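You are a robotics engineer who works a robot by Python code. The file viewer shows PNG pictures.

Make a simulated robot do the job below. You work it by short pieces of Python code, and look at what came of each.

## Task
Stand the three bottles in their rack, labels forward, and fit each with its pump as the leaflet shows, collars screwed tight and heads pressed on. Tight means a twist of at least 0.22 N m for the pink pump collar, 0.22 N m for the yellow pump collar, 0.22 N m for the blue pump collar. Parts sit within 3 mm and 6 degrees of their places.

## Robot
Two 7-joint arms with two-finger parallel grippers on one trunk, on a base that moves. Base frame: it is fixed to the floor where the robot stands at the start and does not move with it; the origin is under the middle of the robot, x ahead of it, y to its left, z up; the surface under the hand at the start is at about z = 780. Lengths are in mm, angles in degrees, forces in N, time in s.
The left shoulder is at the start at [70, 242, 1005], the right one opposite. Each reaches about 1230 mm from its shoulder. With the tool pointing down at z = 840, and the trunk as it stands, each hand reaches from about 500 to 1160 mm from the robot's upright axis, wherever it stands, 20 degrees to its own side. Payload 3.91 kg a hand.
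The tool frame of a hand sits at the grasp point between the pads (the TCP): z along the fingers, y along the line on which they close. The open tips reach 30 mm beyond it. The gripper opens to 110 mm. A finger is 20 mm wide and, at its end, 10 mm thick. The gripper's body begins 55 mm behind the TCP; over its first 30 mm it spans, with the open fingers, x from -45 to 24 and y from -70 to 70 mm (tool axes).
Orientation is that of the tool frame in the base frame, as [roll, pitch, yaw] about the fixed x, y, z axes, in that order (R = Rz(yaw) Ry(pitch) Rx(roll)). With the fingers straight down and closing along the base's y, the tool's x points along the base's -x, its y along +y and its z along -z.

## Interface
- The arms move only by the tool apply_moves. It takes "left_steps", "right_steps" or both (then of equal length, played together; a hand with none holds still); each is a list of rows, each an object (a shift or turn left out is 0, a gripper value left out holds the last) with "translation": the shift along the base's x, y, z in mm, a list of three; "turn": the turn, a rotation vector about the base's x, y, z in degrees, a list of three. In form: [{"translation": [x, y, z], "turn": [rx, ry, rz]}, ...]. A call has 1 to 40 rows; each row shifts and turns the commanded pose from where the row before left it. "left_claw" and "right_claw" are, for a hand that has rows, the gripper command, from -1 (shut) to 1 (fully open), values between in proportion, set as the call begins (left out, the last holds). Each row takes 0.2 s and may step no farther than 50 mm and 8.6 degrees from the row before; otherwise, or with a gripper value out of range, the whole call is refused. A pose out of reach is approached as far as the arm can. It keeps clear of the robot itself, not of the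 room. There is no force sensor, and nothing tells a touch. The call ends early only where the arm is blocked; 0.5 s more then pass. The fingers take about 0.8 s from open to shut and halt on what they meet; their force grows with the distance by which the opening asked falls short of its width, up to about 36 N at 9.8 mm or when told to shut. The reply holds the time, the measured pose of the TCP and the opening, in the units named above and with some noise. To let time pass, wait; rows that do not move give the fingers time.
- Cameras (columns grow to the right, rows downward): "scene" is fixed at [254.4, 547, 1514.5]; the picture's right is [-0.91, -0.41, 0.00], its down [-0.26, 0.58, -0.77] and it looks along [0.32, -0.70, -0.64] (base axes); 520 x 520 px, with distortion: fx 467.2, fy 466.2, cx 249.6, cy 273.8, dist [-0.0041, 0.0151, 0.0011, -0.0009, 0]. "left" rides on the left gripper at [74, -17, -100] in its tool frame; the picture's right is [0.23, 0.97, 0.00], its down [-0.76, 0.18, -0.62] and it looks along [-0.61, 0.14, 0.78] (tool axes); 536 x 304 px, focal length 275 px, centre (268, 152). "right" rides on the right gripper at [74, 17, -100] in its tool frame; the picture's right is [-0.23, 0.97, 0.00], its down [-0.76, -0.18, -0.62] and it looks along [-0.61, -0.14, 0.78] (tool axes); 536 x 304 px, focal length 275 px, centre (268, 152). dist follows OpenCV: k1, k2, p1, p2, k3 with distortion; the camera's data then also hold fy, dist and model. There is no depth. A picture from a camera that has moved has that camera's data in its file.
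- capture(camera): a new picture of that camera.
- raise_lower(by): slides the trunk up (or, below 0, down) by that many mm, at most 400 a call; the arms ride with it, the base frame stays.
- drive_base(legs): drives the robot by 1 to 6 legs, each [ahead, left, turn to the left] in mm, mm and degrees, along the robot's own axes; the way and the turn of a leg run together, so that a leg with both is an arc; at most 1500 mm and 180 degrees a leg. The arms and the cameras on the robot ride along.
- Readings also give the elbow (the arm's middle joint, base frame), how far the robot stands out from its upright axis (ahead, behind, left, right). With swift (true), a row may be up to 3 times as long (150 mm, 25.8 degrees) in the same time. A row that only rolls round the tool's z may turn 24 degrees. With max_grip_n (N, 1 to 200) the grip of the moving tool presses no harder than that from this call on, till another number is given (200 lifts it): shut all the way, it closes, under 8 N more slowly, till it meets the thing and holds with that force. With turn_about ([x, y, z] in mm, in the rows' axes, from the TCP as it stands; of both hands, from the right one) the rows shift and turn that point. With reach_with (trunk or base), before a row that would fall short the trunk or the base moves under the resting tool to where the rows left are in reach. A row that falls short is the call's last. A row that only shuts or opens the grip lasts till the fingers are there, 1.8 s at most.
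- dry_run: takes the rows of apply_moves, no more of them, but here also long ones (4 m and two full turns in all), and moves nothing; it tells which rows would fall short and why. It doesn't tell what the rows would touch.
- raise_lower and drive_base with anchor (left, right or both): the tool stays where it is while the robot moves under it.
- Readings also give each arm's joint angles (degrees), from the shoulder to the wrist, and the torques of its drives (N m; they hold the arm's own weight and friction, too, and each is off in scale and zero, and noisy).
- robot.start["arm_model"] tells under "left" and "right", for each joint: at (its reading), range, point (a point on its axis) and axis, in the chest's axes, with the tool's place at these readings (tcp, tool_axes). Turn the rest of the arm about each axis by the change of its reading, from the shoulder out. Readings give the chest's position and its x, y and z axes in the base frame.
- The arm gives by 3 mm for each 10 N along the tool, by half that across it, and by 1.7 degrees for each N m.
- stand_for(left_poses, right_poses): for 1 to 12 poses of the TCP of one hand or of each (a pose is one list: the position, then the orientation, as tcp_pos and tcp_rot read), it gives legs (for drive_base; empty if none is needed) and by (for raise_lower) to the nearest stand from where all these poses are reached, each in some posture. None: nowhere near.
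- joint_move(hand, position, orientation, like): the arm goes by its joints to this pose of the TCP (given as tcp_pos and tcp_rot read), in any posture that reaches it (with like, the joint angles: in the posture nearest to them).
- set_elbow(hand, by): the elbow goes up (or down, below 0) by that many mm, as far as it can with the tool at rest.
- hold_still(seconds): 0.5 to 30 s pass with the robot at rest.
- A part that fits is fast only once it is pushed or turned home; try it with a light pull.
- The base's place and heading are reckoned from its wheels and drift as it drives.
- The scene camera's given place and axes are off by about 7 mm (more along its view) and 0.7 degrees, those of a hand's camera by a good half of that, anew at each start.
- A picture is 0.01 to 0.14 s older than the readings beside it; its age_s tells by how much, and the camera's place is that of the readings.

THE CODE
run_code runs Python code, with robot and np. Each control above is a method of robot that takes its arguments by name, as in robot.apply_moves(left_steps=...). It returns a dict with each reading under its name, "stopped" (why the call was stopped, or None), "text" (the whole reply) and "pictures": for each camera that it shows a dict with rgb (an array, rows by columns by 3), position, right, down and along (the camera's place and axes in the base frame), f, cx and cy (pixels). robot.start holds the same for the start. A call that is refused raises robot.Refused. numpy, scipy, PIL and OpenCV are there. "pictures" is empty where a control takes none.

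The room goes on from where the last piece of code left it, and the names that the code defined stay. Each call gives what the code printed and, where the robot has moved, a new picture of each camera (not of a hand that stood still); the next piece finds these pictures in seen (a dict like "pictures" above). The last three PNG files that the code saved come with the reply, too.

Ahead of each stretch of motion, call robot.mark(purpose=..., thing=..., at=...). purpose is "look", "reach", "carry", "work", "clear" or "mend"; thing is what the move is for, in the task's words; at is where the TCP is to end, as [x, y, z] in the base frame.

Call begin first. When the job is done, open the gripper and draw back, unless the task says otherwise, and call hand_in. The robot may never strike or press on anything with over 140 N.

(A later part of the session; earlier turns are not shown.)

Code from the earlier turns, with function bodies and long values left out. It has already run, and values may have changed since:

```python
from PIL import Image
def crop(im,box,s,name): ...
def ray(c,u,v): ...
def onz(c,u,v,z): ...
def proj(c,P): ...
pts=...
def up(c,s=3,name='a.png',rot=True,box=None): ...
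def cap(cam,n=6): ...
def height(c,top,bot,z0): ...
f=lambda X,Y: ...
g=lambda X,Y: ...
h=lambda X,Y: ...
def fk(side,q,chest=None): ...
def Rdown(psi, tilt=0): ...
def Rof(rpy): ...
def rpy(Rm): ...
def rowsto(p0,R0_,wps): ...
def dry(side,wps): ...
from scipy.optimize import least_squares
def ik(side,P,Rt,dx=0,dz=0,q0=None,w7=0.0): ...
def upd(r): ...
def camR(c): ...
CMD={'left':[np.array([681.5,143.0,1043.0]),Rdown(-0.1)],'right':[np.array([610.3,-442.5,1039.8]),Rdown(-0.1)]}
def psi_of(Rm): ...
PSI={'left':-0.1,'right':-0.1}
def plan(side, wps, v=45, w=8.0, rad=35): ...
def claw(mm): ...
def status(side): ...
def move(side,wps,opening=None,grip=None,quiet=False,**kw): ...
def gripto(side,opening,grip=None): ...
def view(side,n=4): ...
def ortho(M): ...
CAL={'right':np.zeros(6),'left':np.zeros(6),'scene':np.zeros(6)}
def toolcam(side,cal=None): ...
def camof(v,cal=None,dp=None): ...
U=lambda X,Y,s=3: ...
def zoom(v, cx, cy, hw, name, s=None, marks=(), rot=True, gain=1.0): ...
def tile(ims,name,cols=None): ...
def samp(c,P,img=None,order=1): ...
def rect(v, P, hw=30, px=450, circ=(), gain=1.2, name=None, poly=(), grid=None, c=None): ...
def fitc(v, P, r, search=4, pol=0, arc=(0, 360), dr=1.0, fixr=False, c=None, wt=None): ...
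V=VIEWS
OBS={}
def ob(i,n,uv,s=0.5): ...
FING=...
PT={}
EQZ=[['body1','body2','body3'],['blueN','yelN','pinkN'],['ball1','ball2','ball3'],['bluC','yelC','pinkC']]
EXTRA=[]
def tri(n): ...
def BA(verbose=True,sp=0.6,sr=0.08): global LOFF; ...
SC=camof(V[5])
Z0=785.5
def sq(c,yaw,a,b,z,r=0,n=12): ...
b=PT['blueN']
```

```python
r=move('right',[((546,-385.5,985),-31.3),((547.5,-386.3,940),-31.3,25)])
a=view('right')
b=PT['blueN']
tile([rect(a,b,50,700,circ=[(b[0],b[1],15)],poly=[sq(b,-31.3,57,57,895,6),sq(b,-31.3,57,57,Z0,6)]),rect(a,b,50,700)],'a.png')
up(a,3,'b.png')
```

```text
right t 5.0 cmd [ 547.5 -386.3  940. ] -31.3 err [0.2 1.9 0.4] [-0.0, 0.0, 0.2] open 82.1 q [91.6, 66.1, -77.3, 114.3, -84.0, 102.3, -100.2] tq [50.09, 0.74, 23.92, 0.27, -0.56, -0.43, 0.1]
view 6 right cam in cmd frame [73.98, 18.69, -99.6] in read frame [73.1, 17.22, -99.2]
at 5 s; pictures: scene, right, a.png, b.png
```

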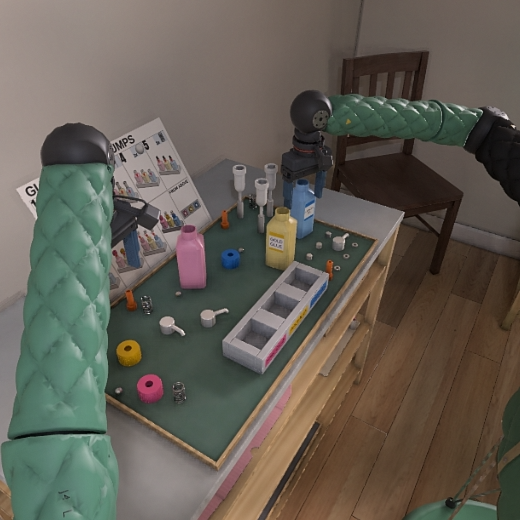

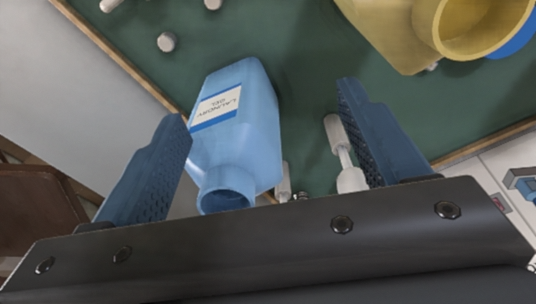

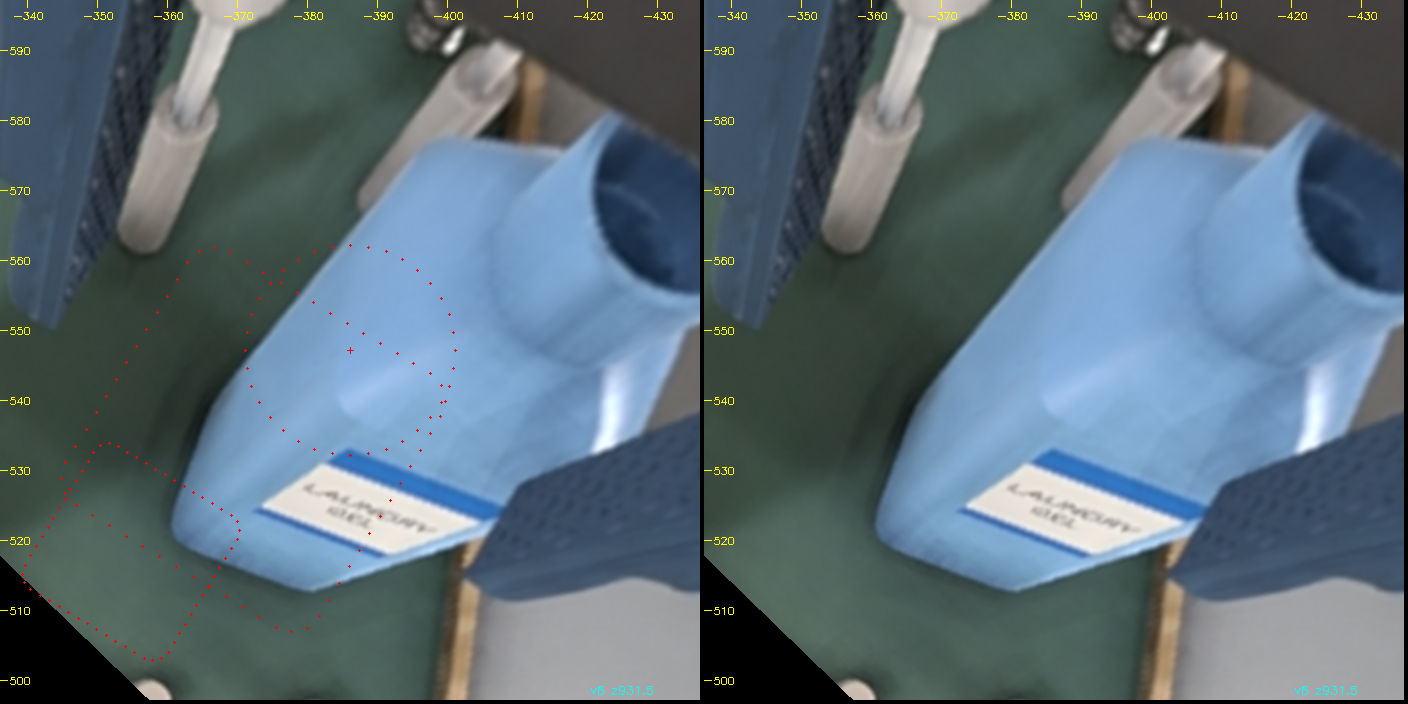

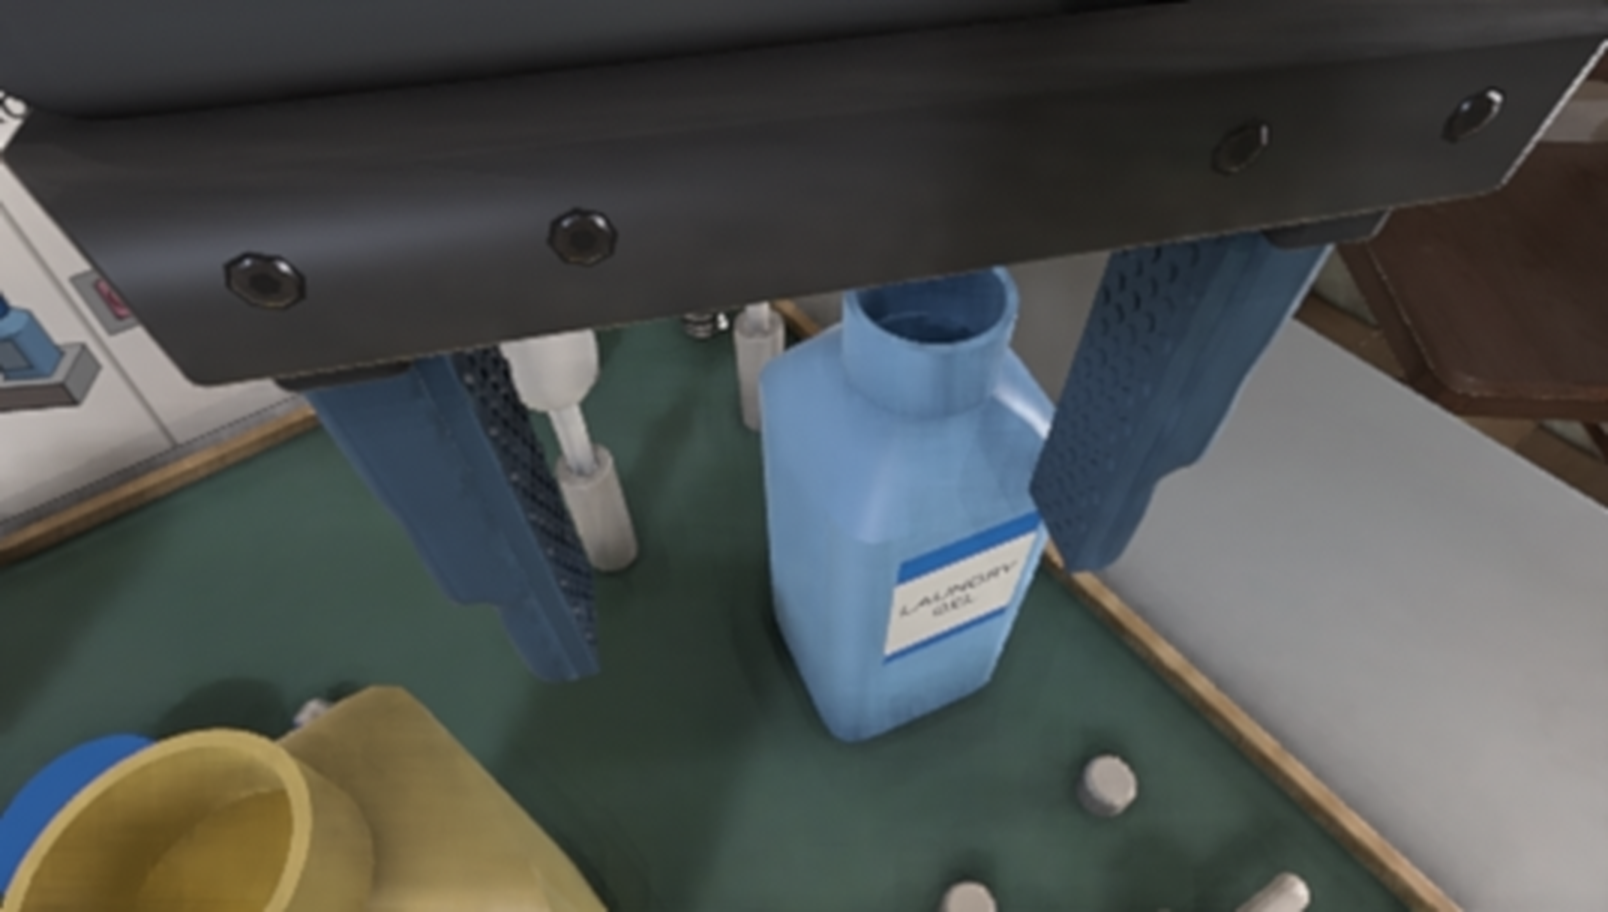

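```python
sv=(CMD['right'],PSI['right']);CMD['right']=[np.array([515.,-405,1020]),Rdown(-30)];PSI['right']=-30
print([p[0] for p in plan('right',[((546,-385.5,985),-31.3),((547.5,-386.3,940),-31.3,25)])[1]])
CMD['right'],PSI['right']=sv
s2=view('scene',8)
tile([zoom(V[5],290,220,70,None,s=5),zoom(s2,290,220,70,None,s=5)],'a.png')
d=np.abs(s2['rgb']-V[5]['rgb']).sum(-1);Image.fromarray(np.clip(d*2,0,255).astype(np.uint8)).resize((1040,1040)).save('b.png')
a=V[6]
tile([rect(a,(570,-432,931.5),40,600),rect(a,(560,-420,Z0),80,600),rect(a,(565,-293,931.5),40,600)],'c.png')
```

```text
[array([ 529.2, -396. , 1003.9]), array([ 545.5, -386.3,  974.7]), array([ 547.1, -386.1,  950.6]), array([ 547.5, -386.3,  940. ])]
at 5 s; pictures: a.png, b.png, c.png
```

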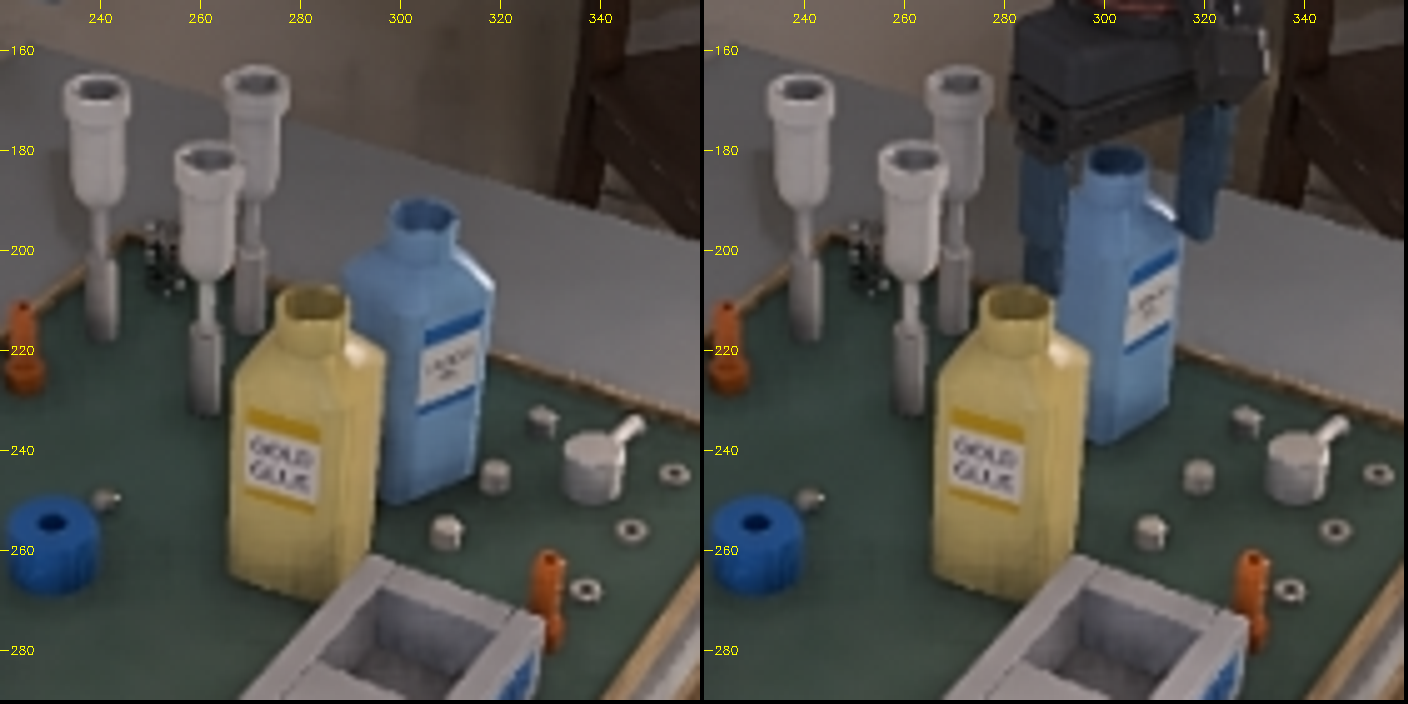

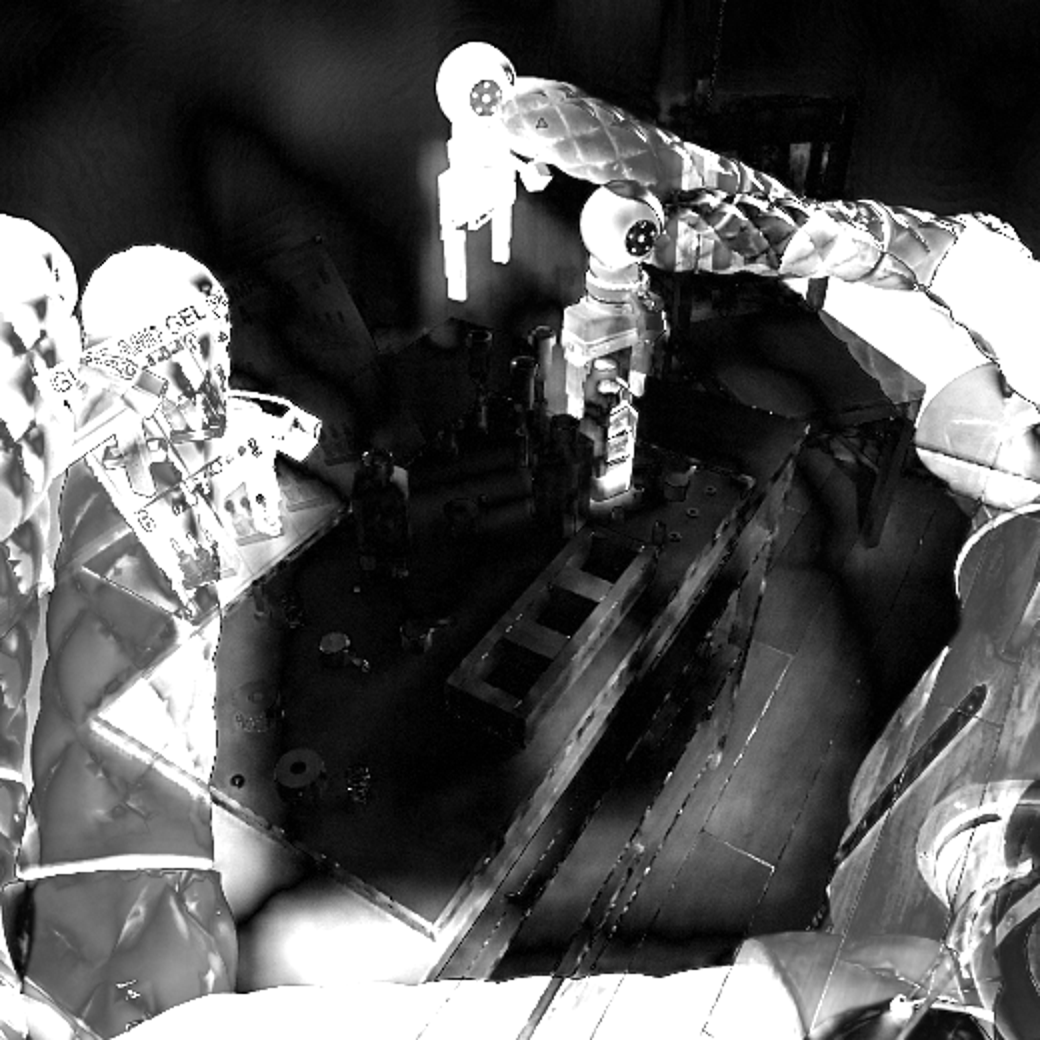

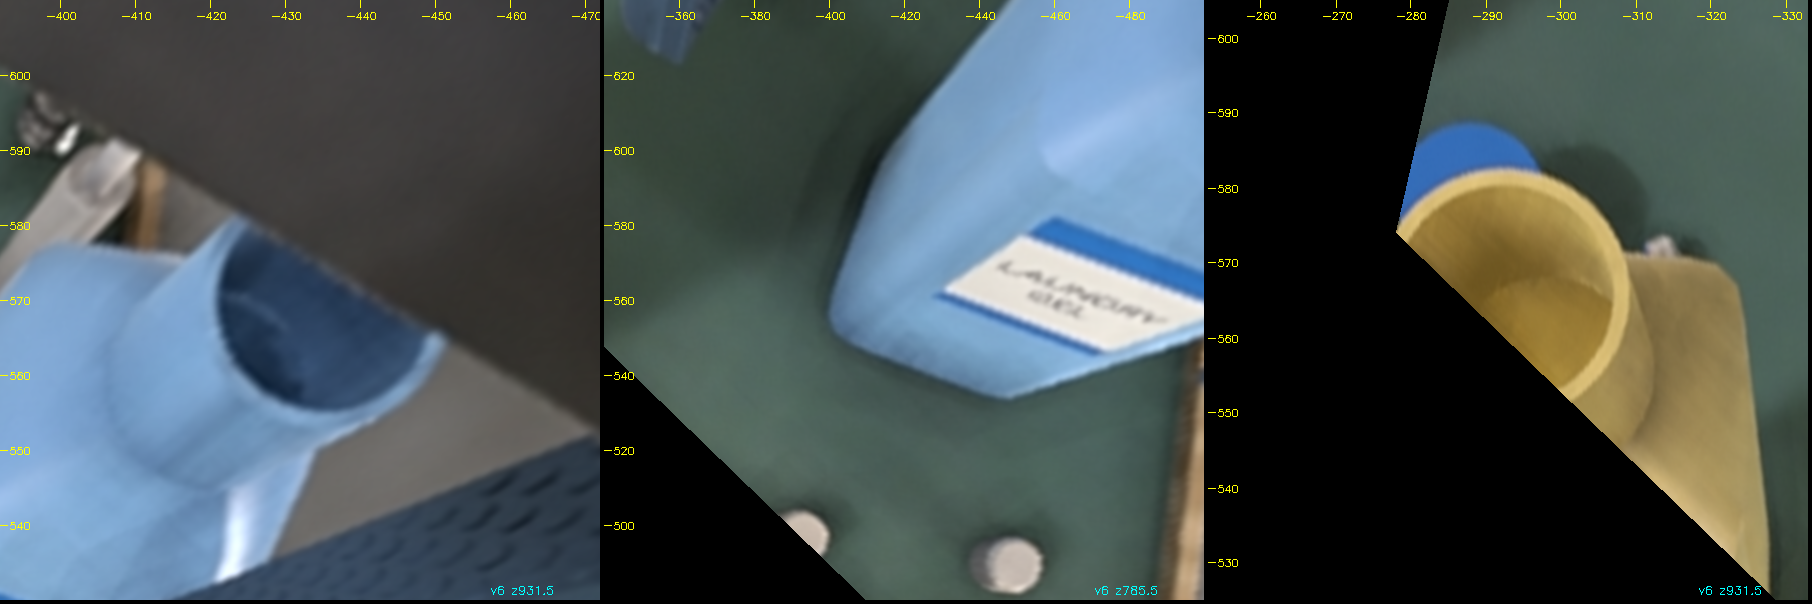

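```python
print(fitc(V[6],(569.5,-435.5,931.5),14.5,arc=(60,240),pol=1,search=2))
print(fitc(V[6],(566,-292.6,931.5),14.5,arc=(-120,40),pol=1,search=2))
print(onz(SC,302.8,182.0,931.5))
robot.mark(purpose='mend',thing='blue bottle',at=[570,-436,890])
r=move('right',[((550,-392,972),-30),((568,-431,972),-21),((570,-435.7,942),-20.2,25)],rad=15,v=35)
a=view('right')
b=np.array([570,-435.7,931.5])
tile([rect(a,b,50,700,circ=[(b[0],b[1],14.5)],poly=[sq(b,-20.2,57,57,895,6),sq(b,-20.2,57,57,Z0,6)]),rect(a,b,50,700)],'a.png')
```

```text
(array([ 569.5, -435.3,  931.5]), 14.4, 8.8)
(array([ 565.7, -292.5,  931.5]), 14.59, 6.7)
[ 569.8 -433.8  931.5]
right t 6.3 cmd [ 570.  -435.7  942. ] -20.2 err [-0.5  1.3  0.4] [0.07, 0.19, 0.0] open 82.1 q [90.5, 67.7, -76.0, 109.5, -85.3, 103.3, -117.7] tq [48.99, 0.99, 24.7, 0.12, -0.32, -0.42, 0.07]
view 8 right cam in cmd frame [74.65, 14.94, -100.0] in read frame [74.08, 13.89, -99.34]
at 6 s; pictures: scene, right, a.png
```

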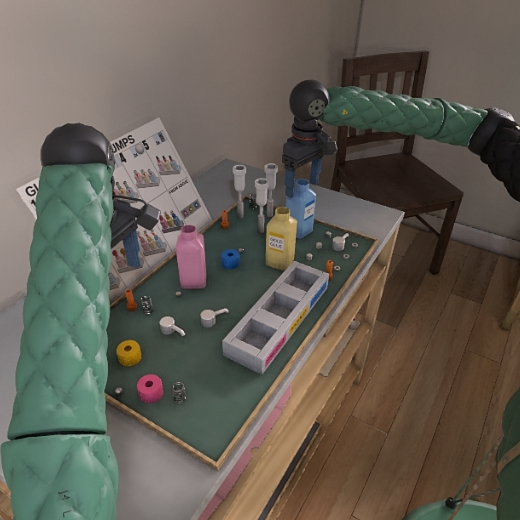

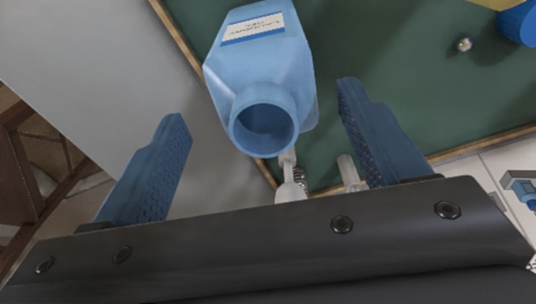

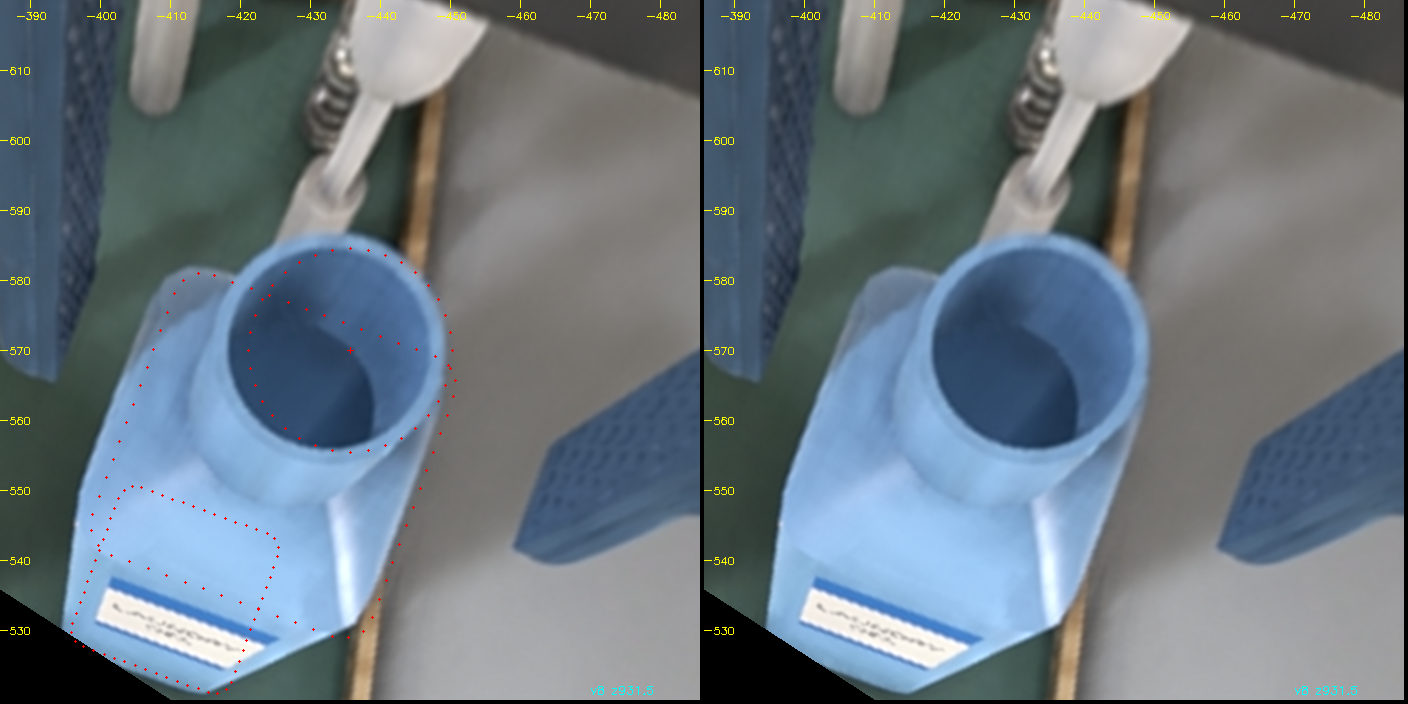

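```python
print(fitc(V[8],(570.3,-432.8,931.5),14.5,pol=1,search=2))
s3=view('scene',8)
b3=PT['ball3'];c3=PT['bluC']
tile([zoom(V[7],303,210,36,None,s=6),zoom(s3,303,210,36,None,s=6),rect(V[8],b3,20,432,circ=[(b3[0],b3[1],5.5)]),rect(V[8],(660,-388,Z0),25,432,circ=[(660,-387.8,8)]),rect(V[6],(660,-388,Z0),25,432,circ=[(660,-387.8,8)]),rect(V[2],(660,-388,Z0),25,432,circ=[(660,-387.8,8)])],'a.png',3)
```

```text
(array([ 570.2, -432.7,  931.5]), 14.44, 7.8)
at 6 s; pictures: a.png
```

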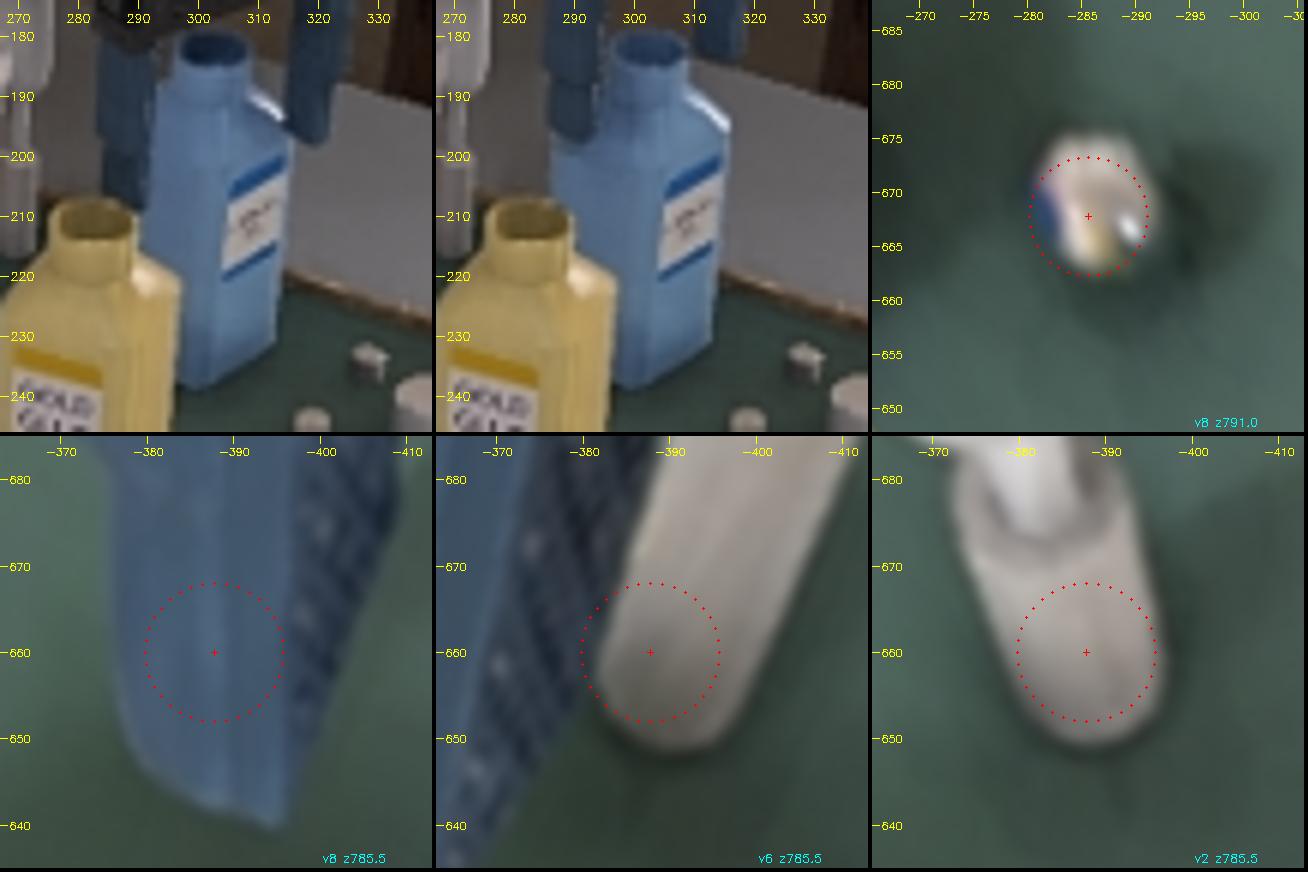

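```python
robot.mark(purpose='reach',thing='blue bottle',at=[570,-433,890])
r=move('right',[((570.2,-433,890),-20.2,25)])
r=gripto('right',0,grip=28)
a=view('right')
b=np.array([570.2,-433,931.5])
tile([rect(a,(570,-433,895),50,700,circ=[(b[0],b[1],14.5,931.5)],poly=[sq(b,-20.2,57,57,895,6),sq(b,-20.2,57,57,Z0,6)])],'a.png');up(a,3,'b.png')
```

```text
right t 7.6 cmd [ 570.2 -433.   890. ] -20.2 err [-1.2  0.5  2.1] [0.03, 0.09, -0.1] open 82.1 q [87.0, 68.5, -77.9, 110.9, -88.1, 98.8, -117.6] tq [48.87, 4.96, 26.5, 1.52, -0.4, -0.36, 0.35]
right t 9.2 cmd [ 570.2 -433.   890. ] -20.2 err [-1.6  1.5  1. ] [0.01, 0.32, -0.1] open 57.4 q [86.9, 68.5, -77.8, 110.9, -88.0, 98.9, -117.6] tq [48.99, 3.7, 24.51, 1.9, -0.2, -0.49, 0.12]
view 10 right cam in cmd frame [74.63, 17.19, -101.0] in read frame [73.16, 16.03, -99.65]
at 9 s; pictures: scene, right, a.png, b.png
```

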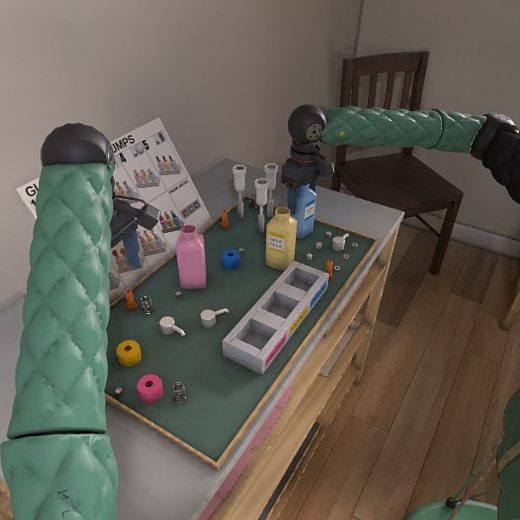

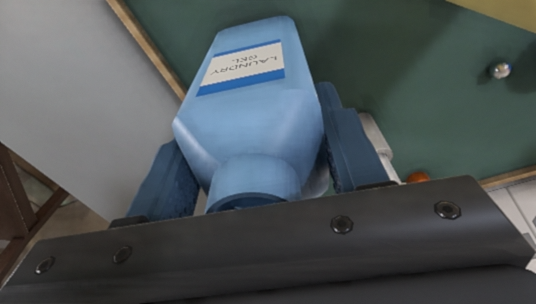

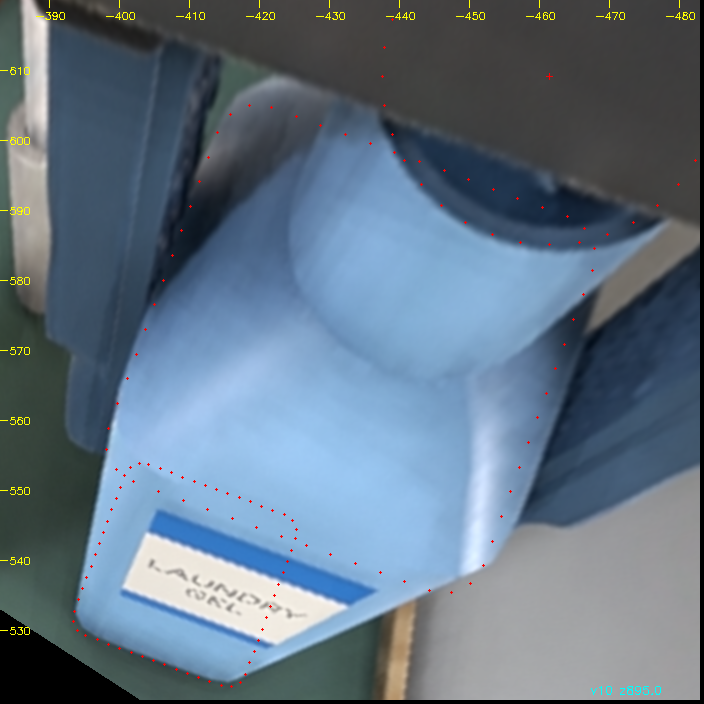

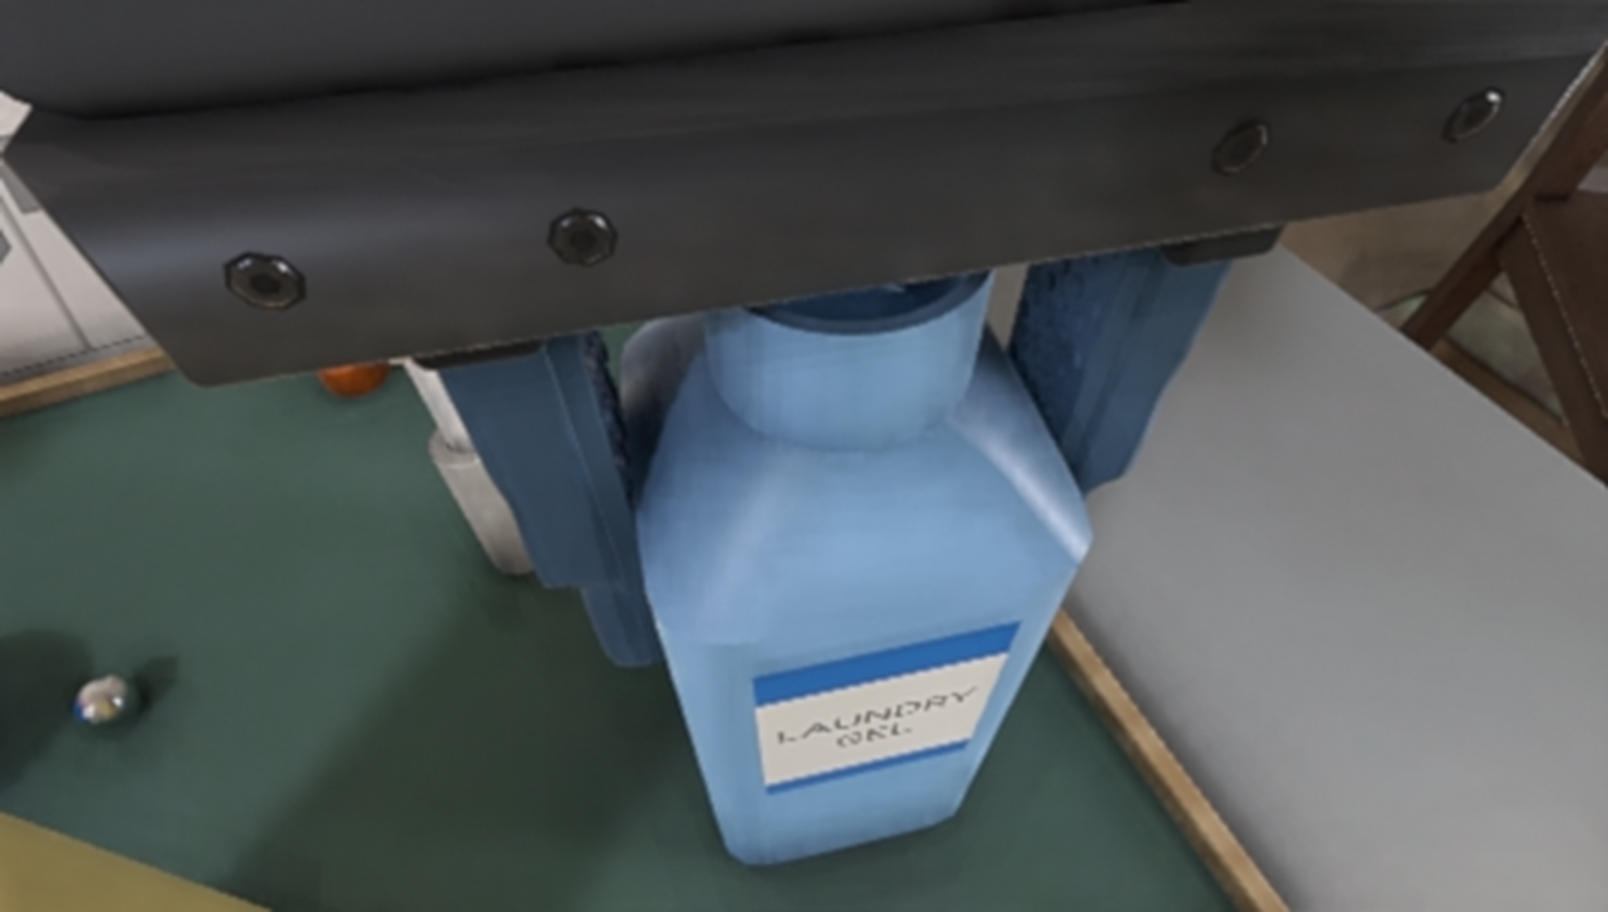

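```python
robot.mark(purpose='carry',thing='blue bottle',at=[479,-204,896])
r=move('right',[((568,-432,945),-20.2,35),((480,-385,968),-13),((472,-280,962),-7)])
a=view('right')
up(a,3,'b.png')
rk=np.array([490.8,-109.9])
def rackpoly(c,yaw,z=829,pitch=95,pw=60,L=290,W=88):
    y=np.radians(yaw);ey=np.array([-np.sin(y),np.cos(y)])
    return [sq(np.array(c)+k*pitch*ey,yaw,pw,pw,z) for k in(-1,0,1)]+[sq(c,yaw,W,L,z,n=40)]
rect(a,(490,-150,829),120,1100,poly=rackpoly(rk,-7),name='a.png');
```

```text
right t 11.2 cmd [ 472. -280.  962.] -7 err [1.2 0.1 0.8] [-0.09, 0.11, 0.1] open 57.4 q [92.8, 61.3, -73.8, 125.0, -78.4, 104.3, -107.8] tq [50.7, 1.14, 21.99, -1.16, -0.27, -0.36, 0.32]
view 11 right cam in cmd frame [72.66, 15.76, -100.3] in read frame [73.99, 15.47, -99.4]
at 11 s; pictures: scene, right, b.png, a.png
```

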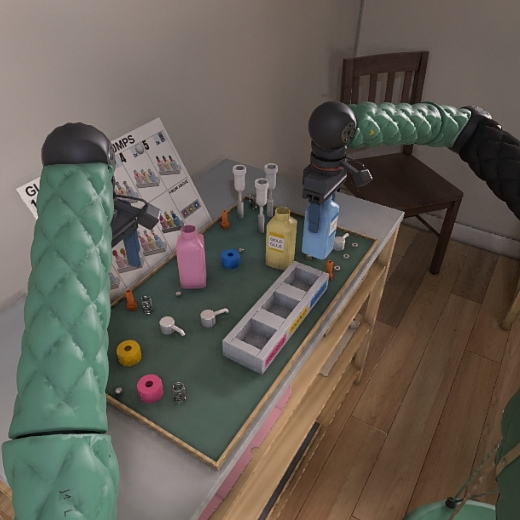

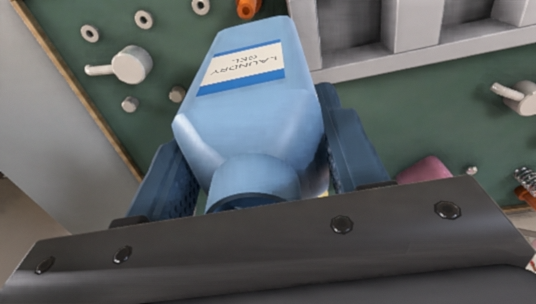

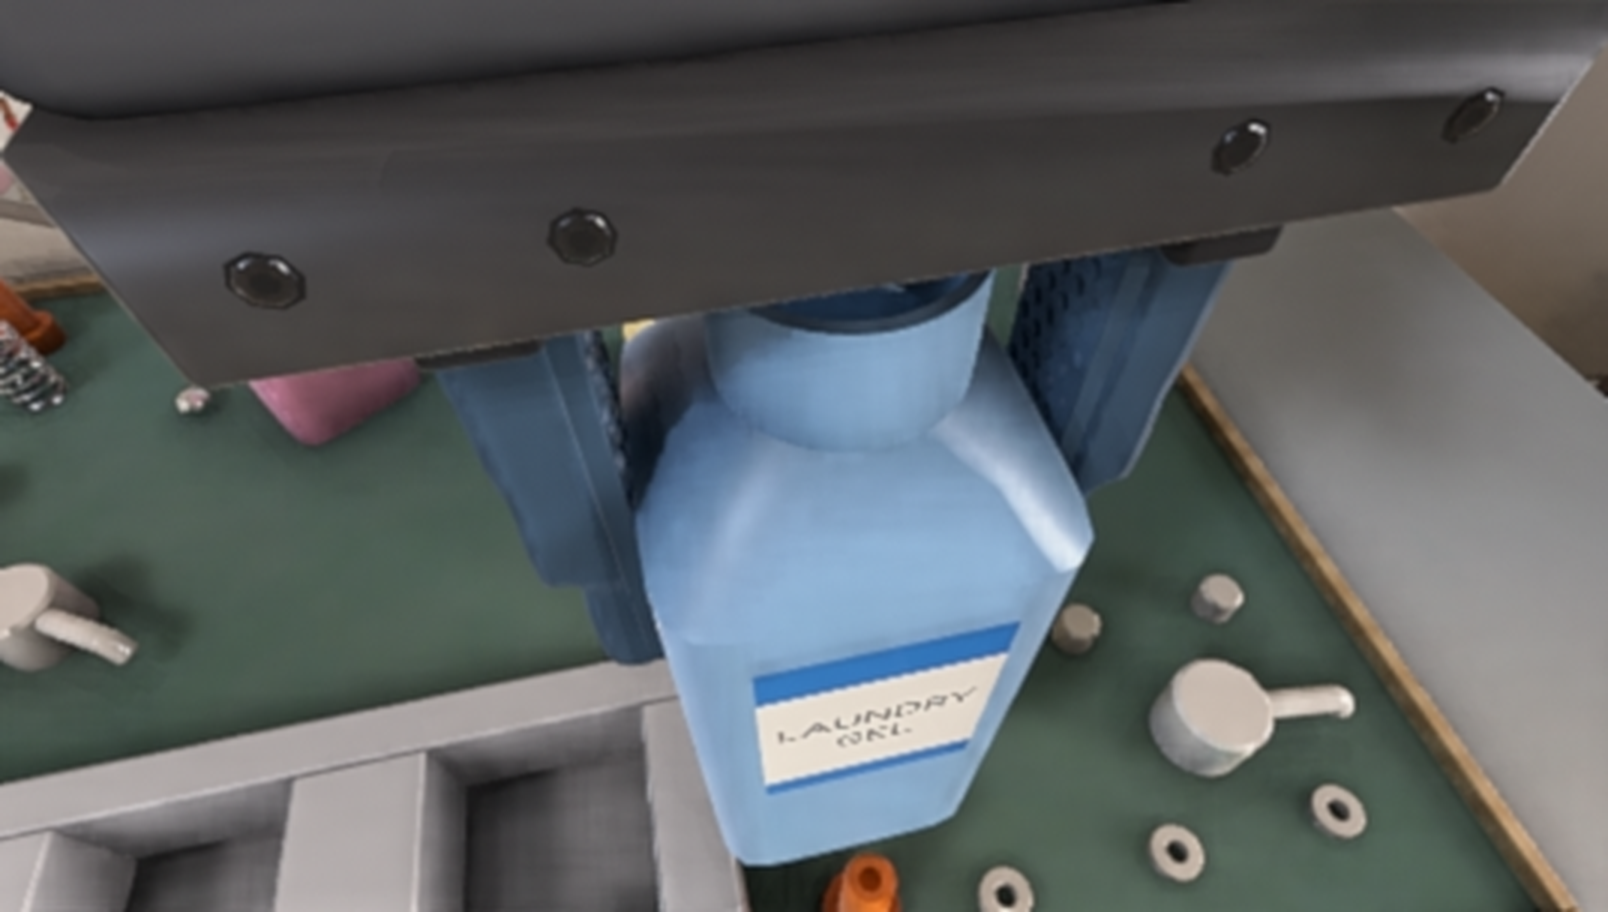

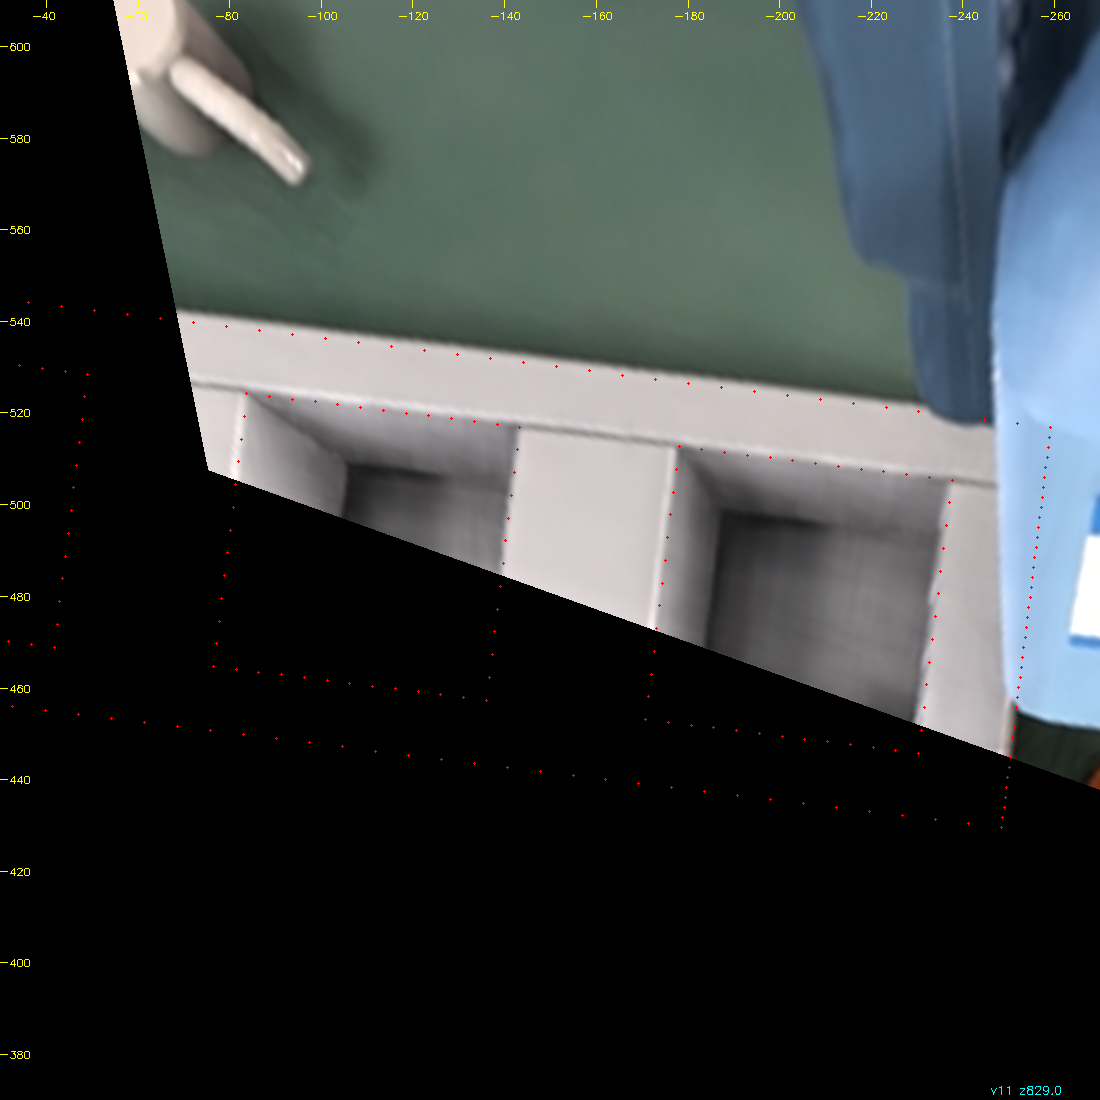

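```python
r=move('right',[((478.5,-210,955),-7),((479.2,-204.2,940),-7,20)],rad=15)
a=view('right')
up(a,3,'b.png')
tile([rect(a,(475,-190,829),60,750,poly=rackpoly(rk,-7)),rect(a,(475,-204,835.5),45,750,poly=[sq((479.2,-204.2),-7,58,58,835.5,6)])],'a.png');
```

```text
right t 12.6 cmd [ 479.2 -204.2  940. ] -7 err [0.2 0.4 1. ] [-0.19, 0.12, 0.2] open 57.4 q [93.8, 53.3, -76.8, 124.6, -79.2, 102.0, -100.6] tq [54.1, 0.13, 22.75, -0.74, -0.27, -0.39, 0.11]
view 12 right cam in cmd frame [73.25, 15.59, -100.3] in read frame [73.52, 15.08, -99.23]
at 13 s; pictures: scene, right, b.png, a.png
```

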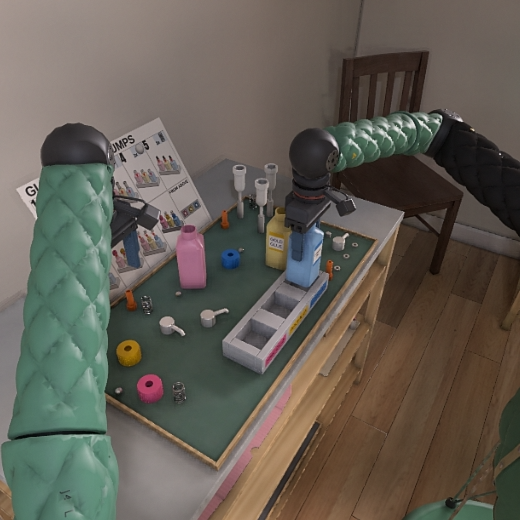

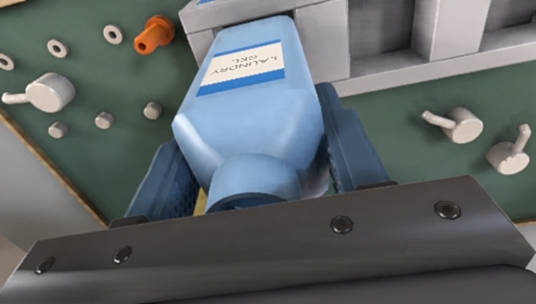

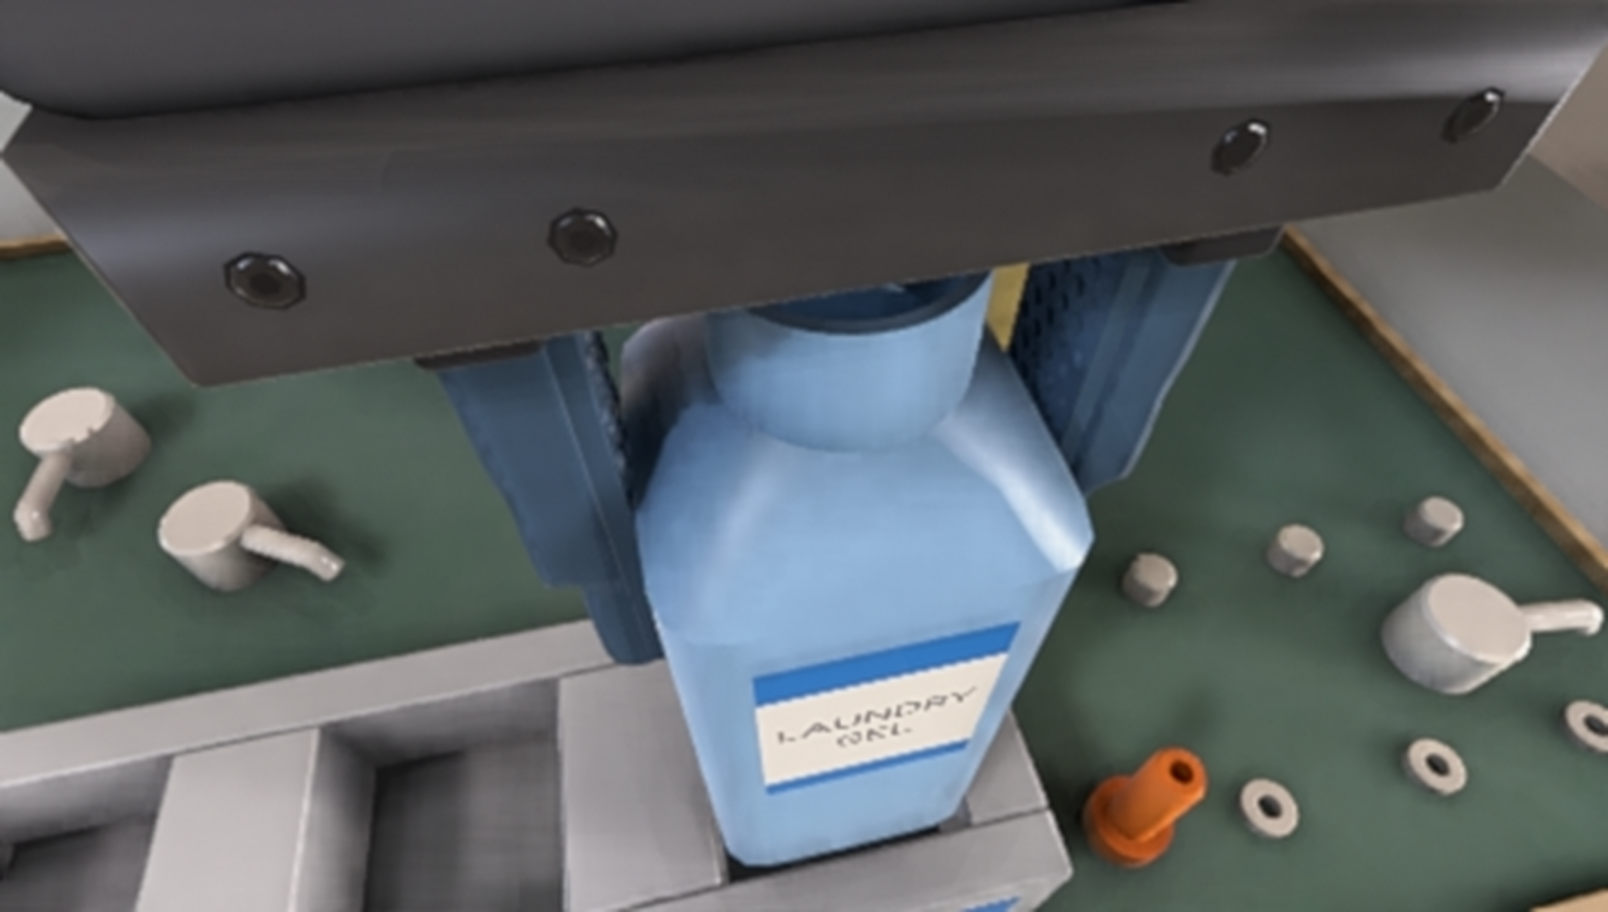

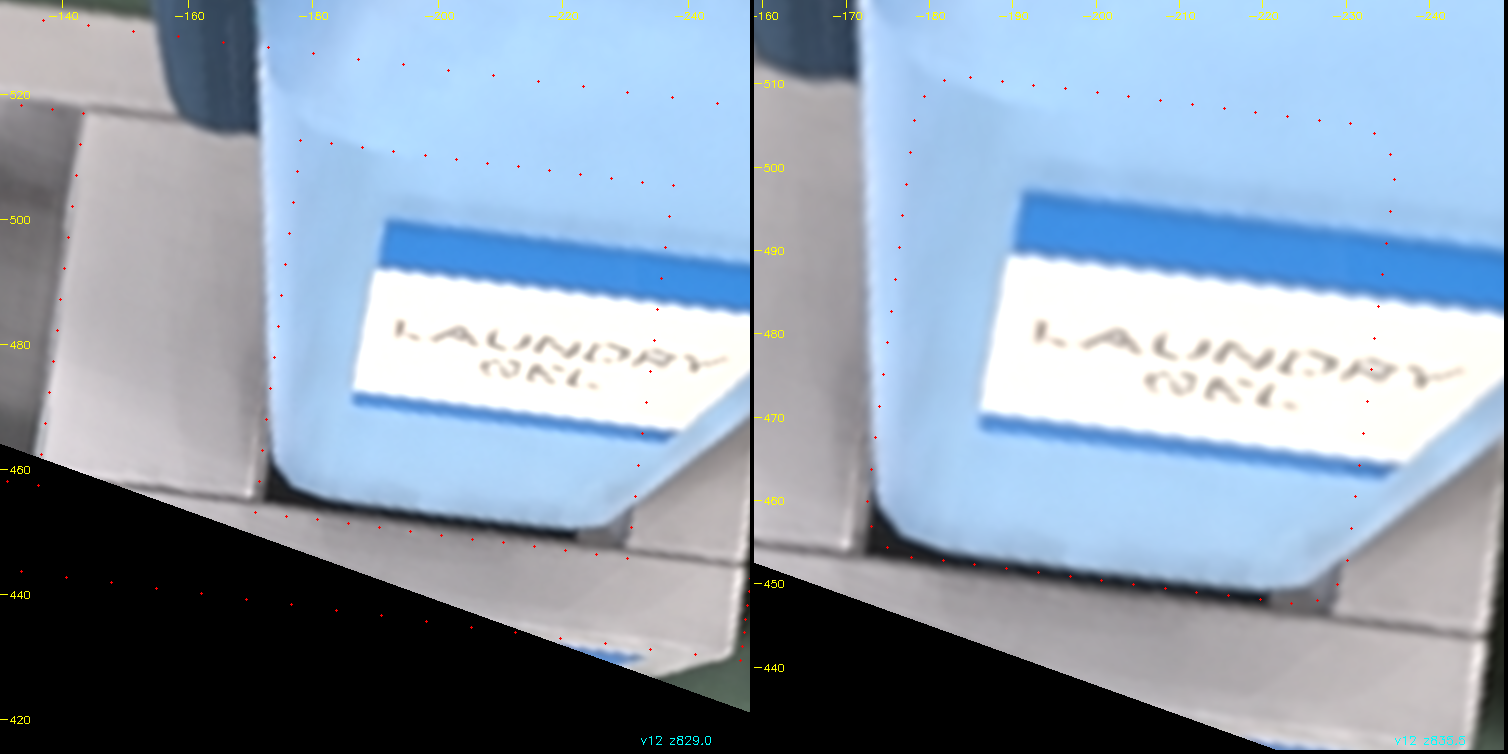

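```python
import matplotlib;matplotlib.use('Agg');import matplotlib.pyplot as plt
def frame(c,yaw):
    y=np.radians(yaw);return np.array([c[0],c[1],0.]),np.array([np.cos(y),np.sin(y),0]),np.array([-np.sin(y),np.cos(y),0])
def edge(v,c,yaw,z,axis,pos,span,w=3,show=None,top=2):
    o,ex,ey=frame(c,yaw);a,b=(ex,ey) if axis=='x' else (ey,ex)
    s=np.arange(pos-w,pos+w,.05);t=np.linspace(*span,30)
    I=samp(camof(v),o+[0,0,z]+s[:,None,None]*a+t[None,:,None]*b,order=3).mean(1)
    gr=np.linalg.norm(np.gradient(I,axis=0),axis=1)*20;sg=np.sign(np.gradient(I.sum(1)))
    pk=[i for i in range(1,len(s)-1) if gr[i]>gr[i-1] and gr[i]>=gr[i+1]];pk=sorted(pk,key=lambda i:-gr[i])[:top]
    return [(round(float(s[i]),2),int(gr[i]*sg[i])) for i in pk]
pb=(479.2,-204.2)
for v in(V[11],V[12]):
    print(v['id'])
    for nm,ax,pos,span in[('blue L','y',30,(-26,-24) if v['id']==12 else(-10,20)),('blue R','y',-30,(-26,-23) if v['id']==12 else(-10,20)),('yel R','y',65,(5,22)),('yel L','y',125,(15,25)),('end','y',-49,(-26,-15)),('far yel','x',30,(75,110)),('far out','x',45,(50,120)),('far seam','x',30,(48,62)),('near seam','x',-29,(-46,-34)),('near seam2','x',-29,(32,48)),('near pocket','x',-29,(-15,15)),('near out','x',-43,(-44,-36))]:
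        print('  ',nm,edge(v,pb,-7,829,ax,pos,span))
print('bottom',edge(V[12],pb,-7,835.5,'x',-28,(-15,15)))
print(fitc(V[12],(479.2,-204.2,981.5),14.45,arc=(140,215),pol=1,search=2,fixr=True))
print('shoulder L/R',edge(V[12],pb,-7,945,'y',29,(-20,0)),edge(V[12],pb,-7,945,'y',-29,(-20,0)))
```

```text
Traceback (most recent call last):
  File "code23", line 2, in <module>
    import matplotlib;matplotlib.use('Agg');import matplotlib.pyplot as plt
    ^^^^^^^^^^^^^^^^^
ModuleNotFoundError: No module named 'matplotlib'
at 13 s; pictures: none, as the robot has not moved
```

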